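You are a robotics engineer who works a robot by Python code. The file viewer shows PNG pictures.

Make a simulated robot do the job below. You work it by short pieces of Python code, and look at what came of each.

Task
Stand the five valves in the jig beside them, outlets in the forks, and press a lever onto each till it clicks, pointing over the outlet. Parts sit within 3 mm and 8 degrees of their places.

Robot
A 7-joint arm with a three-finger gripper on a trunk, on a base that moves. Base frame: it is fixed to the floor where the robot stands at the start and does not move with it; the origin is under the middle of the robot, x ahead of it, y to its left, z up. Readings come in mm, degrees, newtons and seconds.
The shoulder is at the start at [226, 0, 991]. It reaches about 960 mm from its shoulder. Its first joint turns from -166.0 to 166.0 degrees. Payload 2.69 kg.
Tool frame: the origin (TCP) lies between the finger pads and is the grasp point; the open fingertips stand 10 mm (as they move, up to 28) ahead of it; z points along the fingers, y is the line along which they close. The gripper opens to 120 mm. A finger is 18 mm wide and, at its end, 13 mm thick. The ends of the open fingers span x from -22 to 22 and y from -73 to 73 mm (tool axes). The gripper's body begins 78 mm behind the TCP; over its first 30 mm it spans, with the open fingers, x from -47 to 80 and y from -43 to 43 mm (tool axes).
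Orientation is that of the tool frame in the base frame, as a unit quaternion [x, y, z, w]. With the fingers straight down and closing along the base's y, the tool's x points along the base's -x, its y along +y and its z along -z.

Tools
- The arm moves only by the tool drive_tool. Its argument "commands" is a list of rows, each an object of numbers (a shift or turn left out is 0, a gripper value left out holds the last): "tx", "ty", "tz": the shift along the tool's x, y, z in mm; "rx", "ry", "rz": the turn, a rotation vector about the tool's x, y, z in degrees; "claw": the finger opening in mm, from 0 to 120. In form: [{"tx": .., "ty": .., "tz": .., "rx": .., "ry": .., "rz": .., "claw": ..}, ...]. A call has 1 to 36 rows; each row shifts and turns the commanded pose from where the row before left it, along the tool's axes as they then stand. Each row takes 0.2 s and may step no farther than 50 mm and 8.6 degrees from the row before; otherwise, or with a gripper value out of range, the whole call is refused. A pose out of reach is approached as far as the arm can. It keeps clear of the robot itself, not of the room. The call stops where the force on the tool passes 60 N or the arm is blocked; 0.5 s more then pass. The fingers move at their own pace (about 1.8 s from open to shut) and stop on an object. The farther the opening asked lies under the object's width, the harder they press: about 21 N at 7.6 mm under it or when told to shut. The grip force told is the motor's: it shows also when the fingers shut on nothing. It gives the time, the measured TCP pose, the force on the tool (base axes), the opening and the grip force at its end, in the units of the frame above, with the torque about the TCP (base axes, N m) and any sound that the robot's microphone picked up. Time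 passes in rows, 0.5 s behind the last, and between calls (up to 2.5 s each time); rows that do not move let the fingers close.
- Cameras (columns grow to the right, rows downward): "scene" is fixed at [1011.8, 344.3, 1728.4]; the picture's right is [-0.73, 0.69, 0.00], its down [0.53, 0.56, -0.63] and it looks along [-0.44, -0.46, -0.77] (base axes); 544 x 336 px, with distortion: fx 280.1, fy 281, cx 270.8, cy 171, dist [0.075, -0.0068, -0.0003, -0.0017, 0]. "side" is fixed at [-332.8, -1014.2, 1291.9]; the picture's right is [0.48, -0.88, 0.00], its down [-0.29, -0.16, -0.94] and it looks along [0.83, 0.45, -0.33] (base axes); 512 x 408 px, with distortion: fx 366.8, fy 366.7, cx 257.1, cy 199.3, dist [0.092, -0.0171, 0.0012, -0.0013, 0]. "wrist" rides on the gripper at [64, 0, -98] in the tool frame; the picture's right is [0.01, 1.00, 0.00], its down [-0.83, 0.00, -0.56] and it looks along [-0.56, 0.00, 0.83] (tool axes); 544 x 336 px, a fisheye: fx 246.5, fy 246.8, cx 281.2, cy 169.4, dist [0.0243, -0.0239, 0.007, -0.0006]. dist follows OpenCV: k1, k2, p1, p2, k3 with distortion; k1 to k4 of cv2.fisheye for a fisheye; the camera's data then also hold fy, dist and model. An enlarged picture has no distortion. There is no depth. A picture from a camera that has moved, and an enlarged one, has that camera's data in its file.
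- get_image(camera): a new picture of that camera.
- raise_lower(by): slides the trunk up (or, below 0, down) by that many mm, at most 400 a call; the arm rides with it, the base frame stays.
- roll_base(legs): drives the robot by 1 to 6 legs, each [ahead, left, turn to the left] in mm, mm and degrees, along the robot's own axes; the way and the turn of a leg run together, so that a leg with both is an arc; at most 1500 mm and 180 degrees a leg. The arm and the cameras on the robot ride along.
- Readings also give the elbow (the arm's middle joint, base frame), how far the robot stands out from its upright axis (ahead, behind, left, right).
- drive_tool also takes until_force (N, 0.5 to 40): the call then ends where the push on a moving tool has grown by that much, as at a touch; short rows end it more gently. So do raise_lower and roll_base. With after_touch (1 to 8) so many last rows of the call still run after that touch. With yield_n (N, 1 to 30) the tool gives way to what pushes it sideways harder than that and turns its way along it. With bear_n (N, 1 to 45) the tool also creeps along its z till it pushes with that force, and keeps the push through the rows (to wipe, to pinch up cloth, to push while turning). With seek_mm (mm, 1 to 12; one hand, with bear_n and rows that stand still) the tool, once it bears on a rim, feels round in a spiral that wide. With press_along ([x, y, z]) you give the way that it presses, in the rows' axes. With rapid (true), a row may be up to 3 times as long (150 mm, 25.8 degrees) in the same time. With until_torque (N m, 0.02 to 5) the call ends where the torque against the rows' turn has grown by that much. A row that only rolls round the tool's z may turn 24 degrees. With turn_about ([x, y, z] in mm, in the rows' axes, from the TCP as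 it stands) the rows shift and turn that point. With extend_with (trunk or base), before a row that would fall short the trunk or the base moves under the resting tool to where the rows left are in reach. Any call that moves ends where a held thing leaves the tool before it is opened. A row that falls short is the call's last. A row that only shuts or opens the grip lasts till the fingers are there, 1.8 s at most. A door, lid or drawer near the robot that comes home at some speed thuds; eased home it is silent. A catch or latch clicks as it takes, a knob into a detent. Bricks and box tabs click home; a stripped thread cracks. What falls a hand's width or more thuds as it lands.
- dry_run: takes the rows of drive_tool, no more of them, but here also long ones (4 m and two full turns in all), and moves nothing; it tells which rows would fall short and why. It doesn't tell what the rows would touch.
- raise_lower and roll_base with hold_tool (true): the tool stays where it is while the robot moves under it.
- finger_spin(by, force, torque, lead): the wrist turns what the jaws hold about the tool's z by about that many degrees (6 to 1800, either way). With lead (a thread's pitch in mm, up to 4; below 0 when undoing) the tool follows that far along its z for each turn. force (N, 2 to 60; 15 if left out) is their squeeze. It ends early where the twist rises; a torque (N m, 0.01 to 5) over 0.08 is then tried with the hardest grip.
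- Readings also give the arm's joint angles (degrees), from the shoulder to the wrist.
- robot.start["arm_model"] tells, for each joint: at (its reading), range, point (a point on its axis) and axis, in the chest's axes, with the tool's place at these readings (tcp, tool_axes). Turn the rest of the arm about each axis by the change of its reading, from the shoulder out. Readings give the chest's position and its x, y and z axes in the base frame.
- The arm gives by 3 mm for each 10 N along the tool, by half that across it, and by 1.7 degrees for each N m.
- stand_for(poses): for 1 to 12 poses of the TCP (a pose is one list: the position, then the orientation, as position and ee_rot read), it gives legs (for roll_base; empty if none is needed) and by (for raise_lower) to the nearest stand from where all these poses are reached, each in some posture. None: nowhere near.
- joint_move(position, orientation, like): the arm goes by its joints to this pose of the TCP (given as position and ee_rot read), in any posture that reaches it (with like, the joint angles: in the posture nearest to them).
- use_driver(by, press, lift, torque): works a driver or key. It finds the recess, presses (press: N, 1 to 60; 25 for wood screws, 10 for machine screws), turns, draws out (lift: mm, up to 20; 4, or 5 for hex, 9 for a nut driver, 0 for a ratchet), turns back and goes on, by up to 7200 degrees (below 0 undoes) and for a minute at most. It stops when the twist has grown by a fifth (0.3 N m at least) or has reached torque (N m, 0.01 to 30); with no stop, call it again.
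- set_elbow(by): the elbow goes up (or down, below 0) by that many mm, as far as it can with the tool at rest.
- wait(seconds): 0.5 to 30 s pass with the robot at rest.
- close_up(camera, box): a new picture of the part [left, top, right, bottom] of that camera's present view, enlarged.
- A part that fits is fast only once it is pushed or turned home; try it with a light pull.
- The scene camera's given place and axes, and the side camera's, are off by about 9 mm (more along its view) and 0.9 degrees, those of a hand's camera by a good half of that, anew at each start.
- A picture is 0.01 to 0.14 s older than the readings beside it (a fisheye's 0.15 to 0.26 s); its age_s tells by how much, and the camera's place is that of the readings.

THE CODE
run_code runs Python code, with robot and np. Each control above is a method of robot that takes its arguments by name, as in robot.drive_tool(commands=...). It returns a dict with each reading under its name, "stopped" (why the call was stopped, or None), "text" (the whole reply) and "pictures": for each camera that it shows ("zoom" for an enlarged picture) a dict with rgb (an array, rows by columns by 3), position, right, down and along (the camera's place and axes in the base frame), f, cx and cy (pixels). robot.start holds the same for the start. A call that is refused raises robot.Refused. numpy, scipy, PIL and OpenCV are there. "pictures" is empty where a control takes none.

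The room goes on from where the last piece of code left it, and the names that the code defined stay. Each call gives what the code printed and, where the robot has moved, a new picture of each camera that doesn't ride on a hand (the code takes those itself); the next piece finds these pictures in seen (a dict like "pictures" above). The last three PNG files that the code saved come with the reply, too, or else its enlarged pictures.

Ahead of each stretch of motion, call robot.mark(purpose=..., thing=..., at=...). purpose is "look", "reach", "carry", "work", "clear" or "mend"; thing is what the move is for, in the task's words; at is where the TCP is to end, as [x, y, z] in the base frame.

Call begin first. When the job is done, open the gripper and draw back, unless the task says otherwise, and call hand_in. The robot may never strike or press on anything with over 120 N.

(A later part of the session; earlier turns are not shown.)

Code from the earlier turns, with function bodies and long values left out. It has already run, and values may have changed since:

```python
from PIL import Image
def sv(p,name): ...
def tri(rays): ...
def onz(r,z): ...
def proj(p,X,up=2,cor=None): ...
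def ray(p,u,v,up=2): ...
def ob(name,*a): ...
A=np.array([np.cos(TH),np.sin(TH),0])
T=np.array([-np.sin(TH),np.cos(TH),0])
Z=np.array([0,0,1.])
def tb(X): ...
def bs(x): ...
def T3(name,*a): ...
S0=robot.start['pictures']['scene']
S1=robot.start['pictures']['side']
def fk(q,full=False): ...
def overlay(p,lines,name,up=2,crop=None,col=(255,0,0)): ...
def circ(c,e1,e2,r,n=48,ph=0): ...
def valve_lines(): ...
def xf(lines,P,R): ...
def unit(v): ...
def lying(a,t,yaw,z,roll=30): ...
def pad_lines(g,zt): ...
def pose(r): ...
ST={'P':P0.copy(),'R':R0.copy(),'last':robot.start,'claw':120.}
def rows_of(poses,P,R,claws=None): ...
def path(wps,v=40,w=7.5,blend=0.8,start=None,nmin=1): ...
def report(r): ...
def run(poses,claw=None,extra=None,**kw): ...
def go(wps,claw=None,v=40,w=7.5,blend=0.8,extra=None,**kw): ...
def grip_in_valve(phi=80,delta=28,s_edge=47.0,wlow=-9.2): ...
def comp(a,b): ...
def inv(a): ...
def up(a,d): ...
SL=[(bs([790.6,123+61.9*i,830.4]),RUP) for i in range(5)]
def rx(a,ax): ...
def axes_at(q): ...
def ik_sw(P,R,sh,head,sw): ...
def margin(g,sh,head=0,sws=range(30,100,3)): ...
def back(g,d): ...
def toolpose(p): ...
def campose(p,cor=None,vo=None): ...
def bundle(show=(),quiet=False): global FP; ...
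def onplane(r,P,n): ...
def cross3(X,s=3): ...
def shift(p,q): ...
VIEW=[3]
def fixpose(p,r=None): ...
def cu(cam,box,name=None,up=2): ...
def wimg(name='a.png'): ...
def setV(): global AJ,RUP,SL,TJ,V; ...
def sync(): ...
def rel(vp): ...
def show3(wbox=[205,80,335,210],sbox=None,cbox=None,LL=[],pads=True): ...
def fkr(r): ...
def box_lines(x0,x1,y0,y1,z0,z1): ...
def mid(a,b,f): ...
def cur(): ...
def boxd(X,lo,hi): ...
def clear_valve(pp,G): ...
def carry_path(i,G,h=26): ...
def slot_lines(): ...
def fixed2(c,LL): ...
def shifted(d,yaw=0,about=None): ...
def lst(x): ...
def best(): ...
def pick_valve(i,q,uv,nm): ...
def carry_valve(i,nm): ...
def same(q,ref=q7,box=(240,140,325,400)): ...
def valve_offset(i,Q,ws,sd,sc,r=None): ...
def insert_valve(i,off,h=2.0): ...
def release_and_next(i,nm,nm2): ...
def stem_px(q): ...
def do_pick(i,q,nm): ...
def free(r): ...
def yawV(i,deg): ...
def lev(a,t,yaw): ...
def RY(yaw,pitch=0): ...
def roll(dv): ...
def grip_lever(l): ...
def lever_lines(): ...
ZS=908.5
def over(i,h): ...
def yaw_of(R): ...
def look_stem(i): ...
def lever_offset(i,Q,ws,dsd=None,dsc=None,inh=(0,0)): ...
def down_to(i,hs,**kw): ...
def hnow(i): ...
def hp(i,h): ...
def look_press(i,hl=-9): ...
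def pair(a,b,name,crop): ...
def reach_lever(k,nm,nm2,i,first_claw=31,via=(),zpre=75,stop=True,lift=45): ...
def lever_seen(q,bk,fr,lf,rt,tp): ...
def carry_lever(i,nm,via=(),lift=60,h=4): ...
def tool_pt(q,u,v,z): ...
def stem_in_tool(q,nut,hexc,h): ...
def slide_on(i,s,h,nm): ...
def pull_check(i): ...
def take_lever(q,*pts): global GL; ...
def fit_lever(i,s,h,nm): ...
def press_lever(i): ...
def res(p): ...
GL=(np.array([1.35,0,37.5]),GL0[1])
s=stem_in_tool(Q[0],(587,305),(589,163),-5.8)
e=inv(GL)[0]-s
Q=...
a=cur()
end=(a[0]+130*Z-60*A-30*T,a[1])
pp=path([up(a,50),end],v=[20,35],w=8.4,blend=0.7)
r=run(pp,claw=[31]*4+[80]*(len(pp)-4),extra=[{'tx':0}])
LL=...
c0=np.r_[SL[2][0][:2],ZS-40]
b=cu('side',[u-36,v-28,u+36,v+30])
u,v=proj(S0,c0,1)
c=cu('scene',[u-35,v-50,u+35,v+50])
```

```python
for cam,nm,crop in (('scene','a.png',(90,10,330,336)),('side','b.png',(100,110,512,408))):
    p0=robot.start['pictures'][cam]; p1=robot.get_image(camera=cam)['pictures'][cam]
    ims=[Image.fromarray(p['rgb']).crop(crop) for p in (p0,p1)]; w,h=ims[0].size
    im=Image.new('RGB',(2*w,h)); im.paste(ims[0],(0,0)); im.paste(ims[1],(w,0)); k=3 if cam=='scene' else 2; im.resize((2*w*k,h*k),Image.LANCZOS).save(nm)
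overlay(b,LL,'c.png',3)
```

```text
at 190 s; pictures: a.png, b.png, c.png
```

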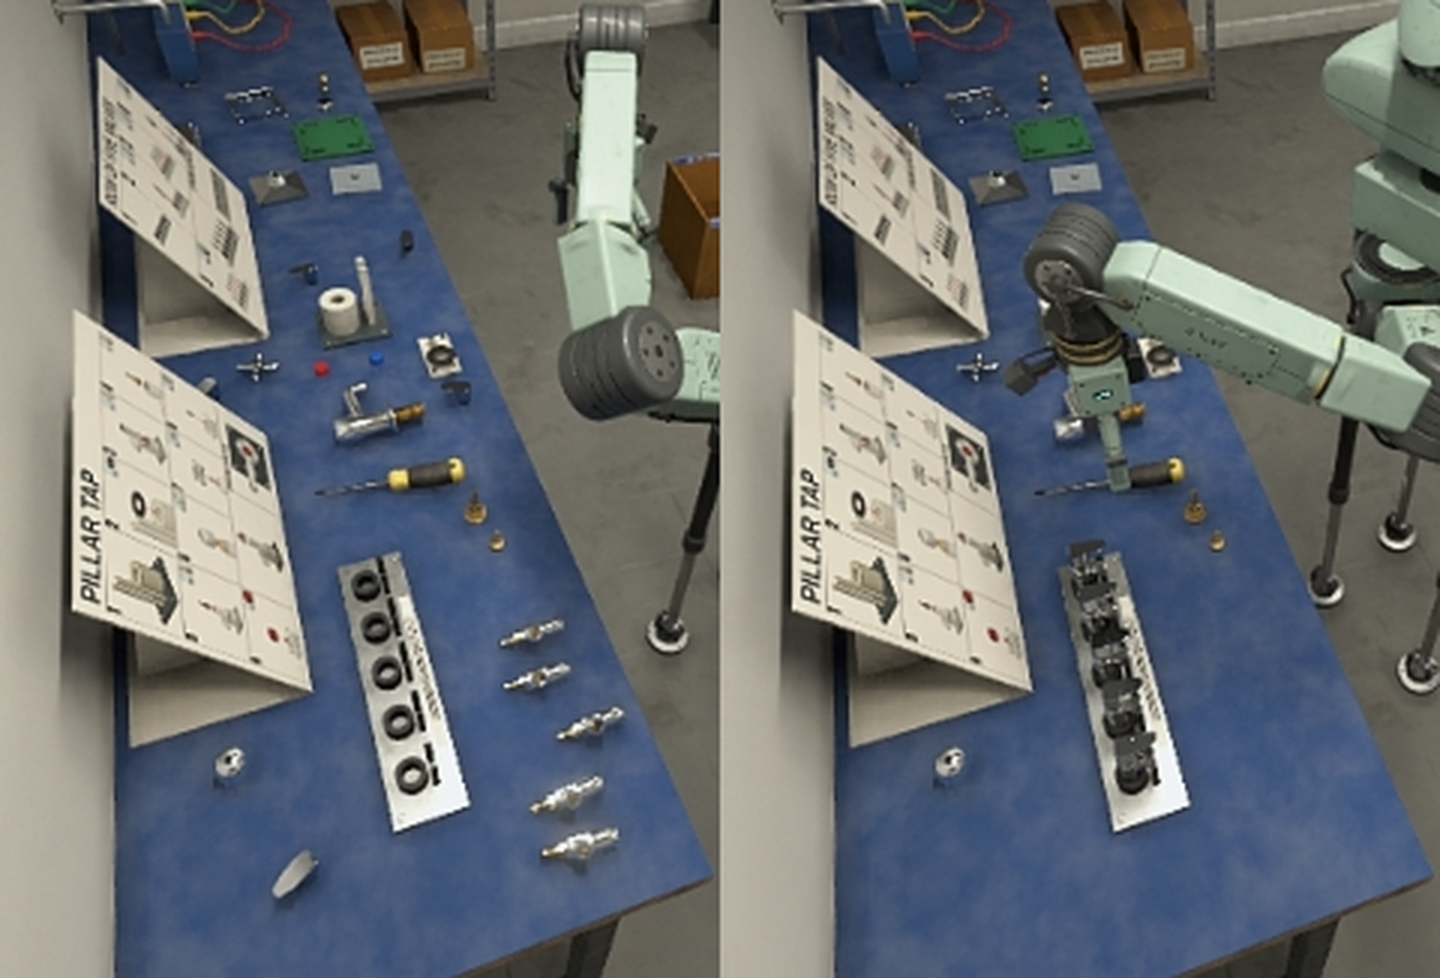

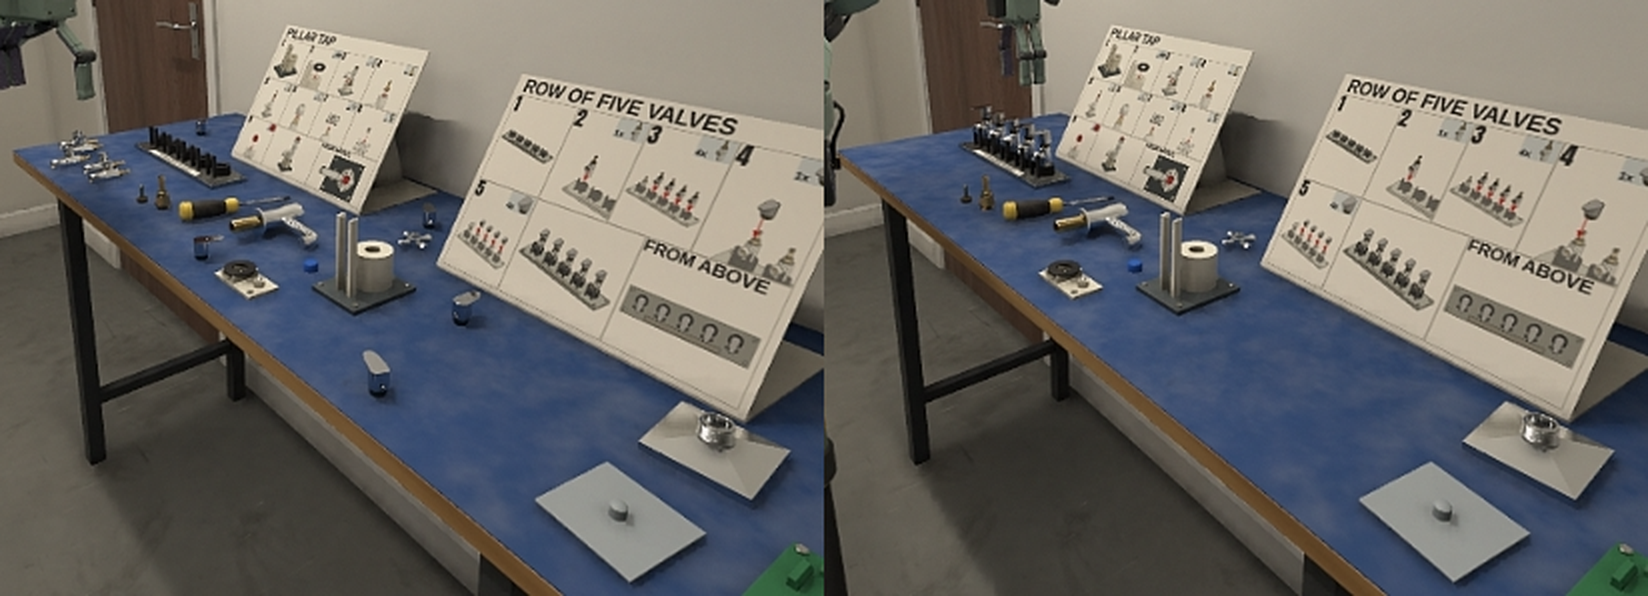

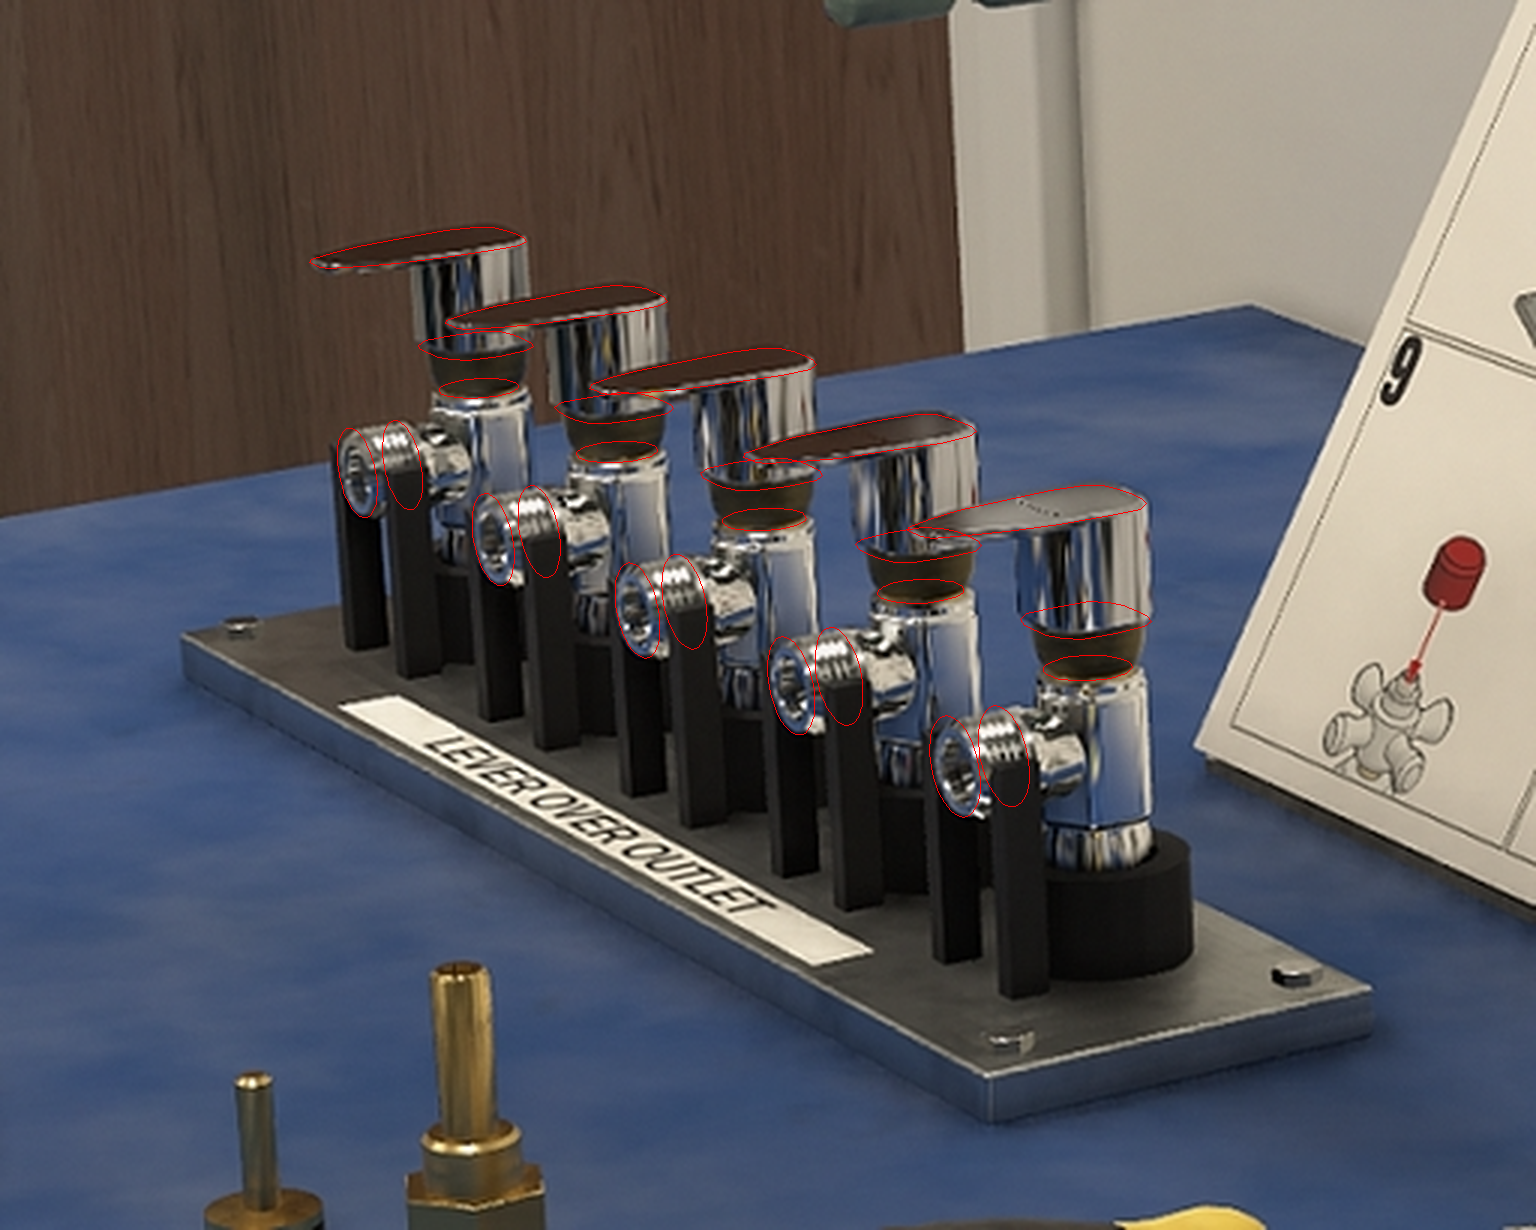

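Request:
hand_in()

```text
Handed in.
```

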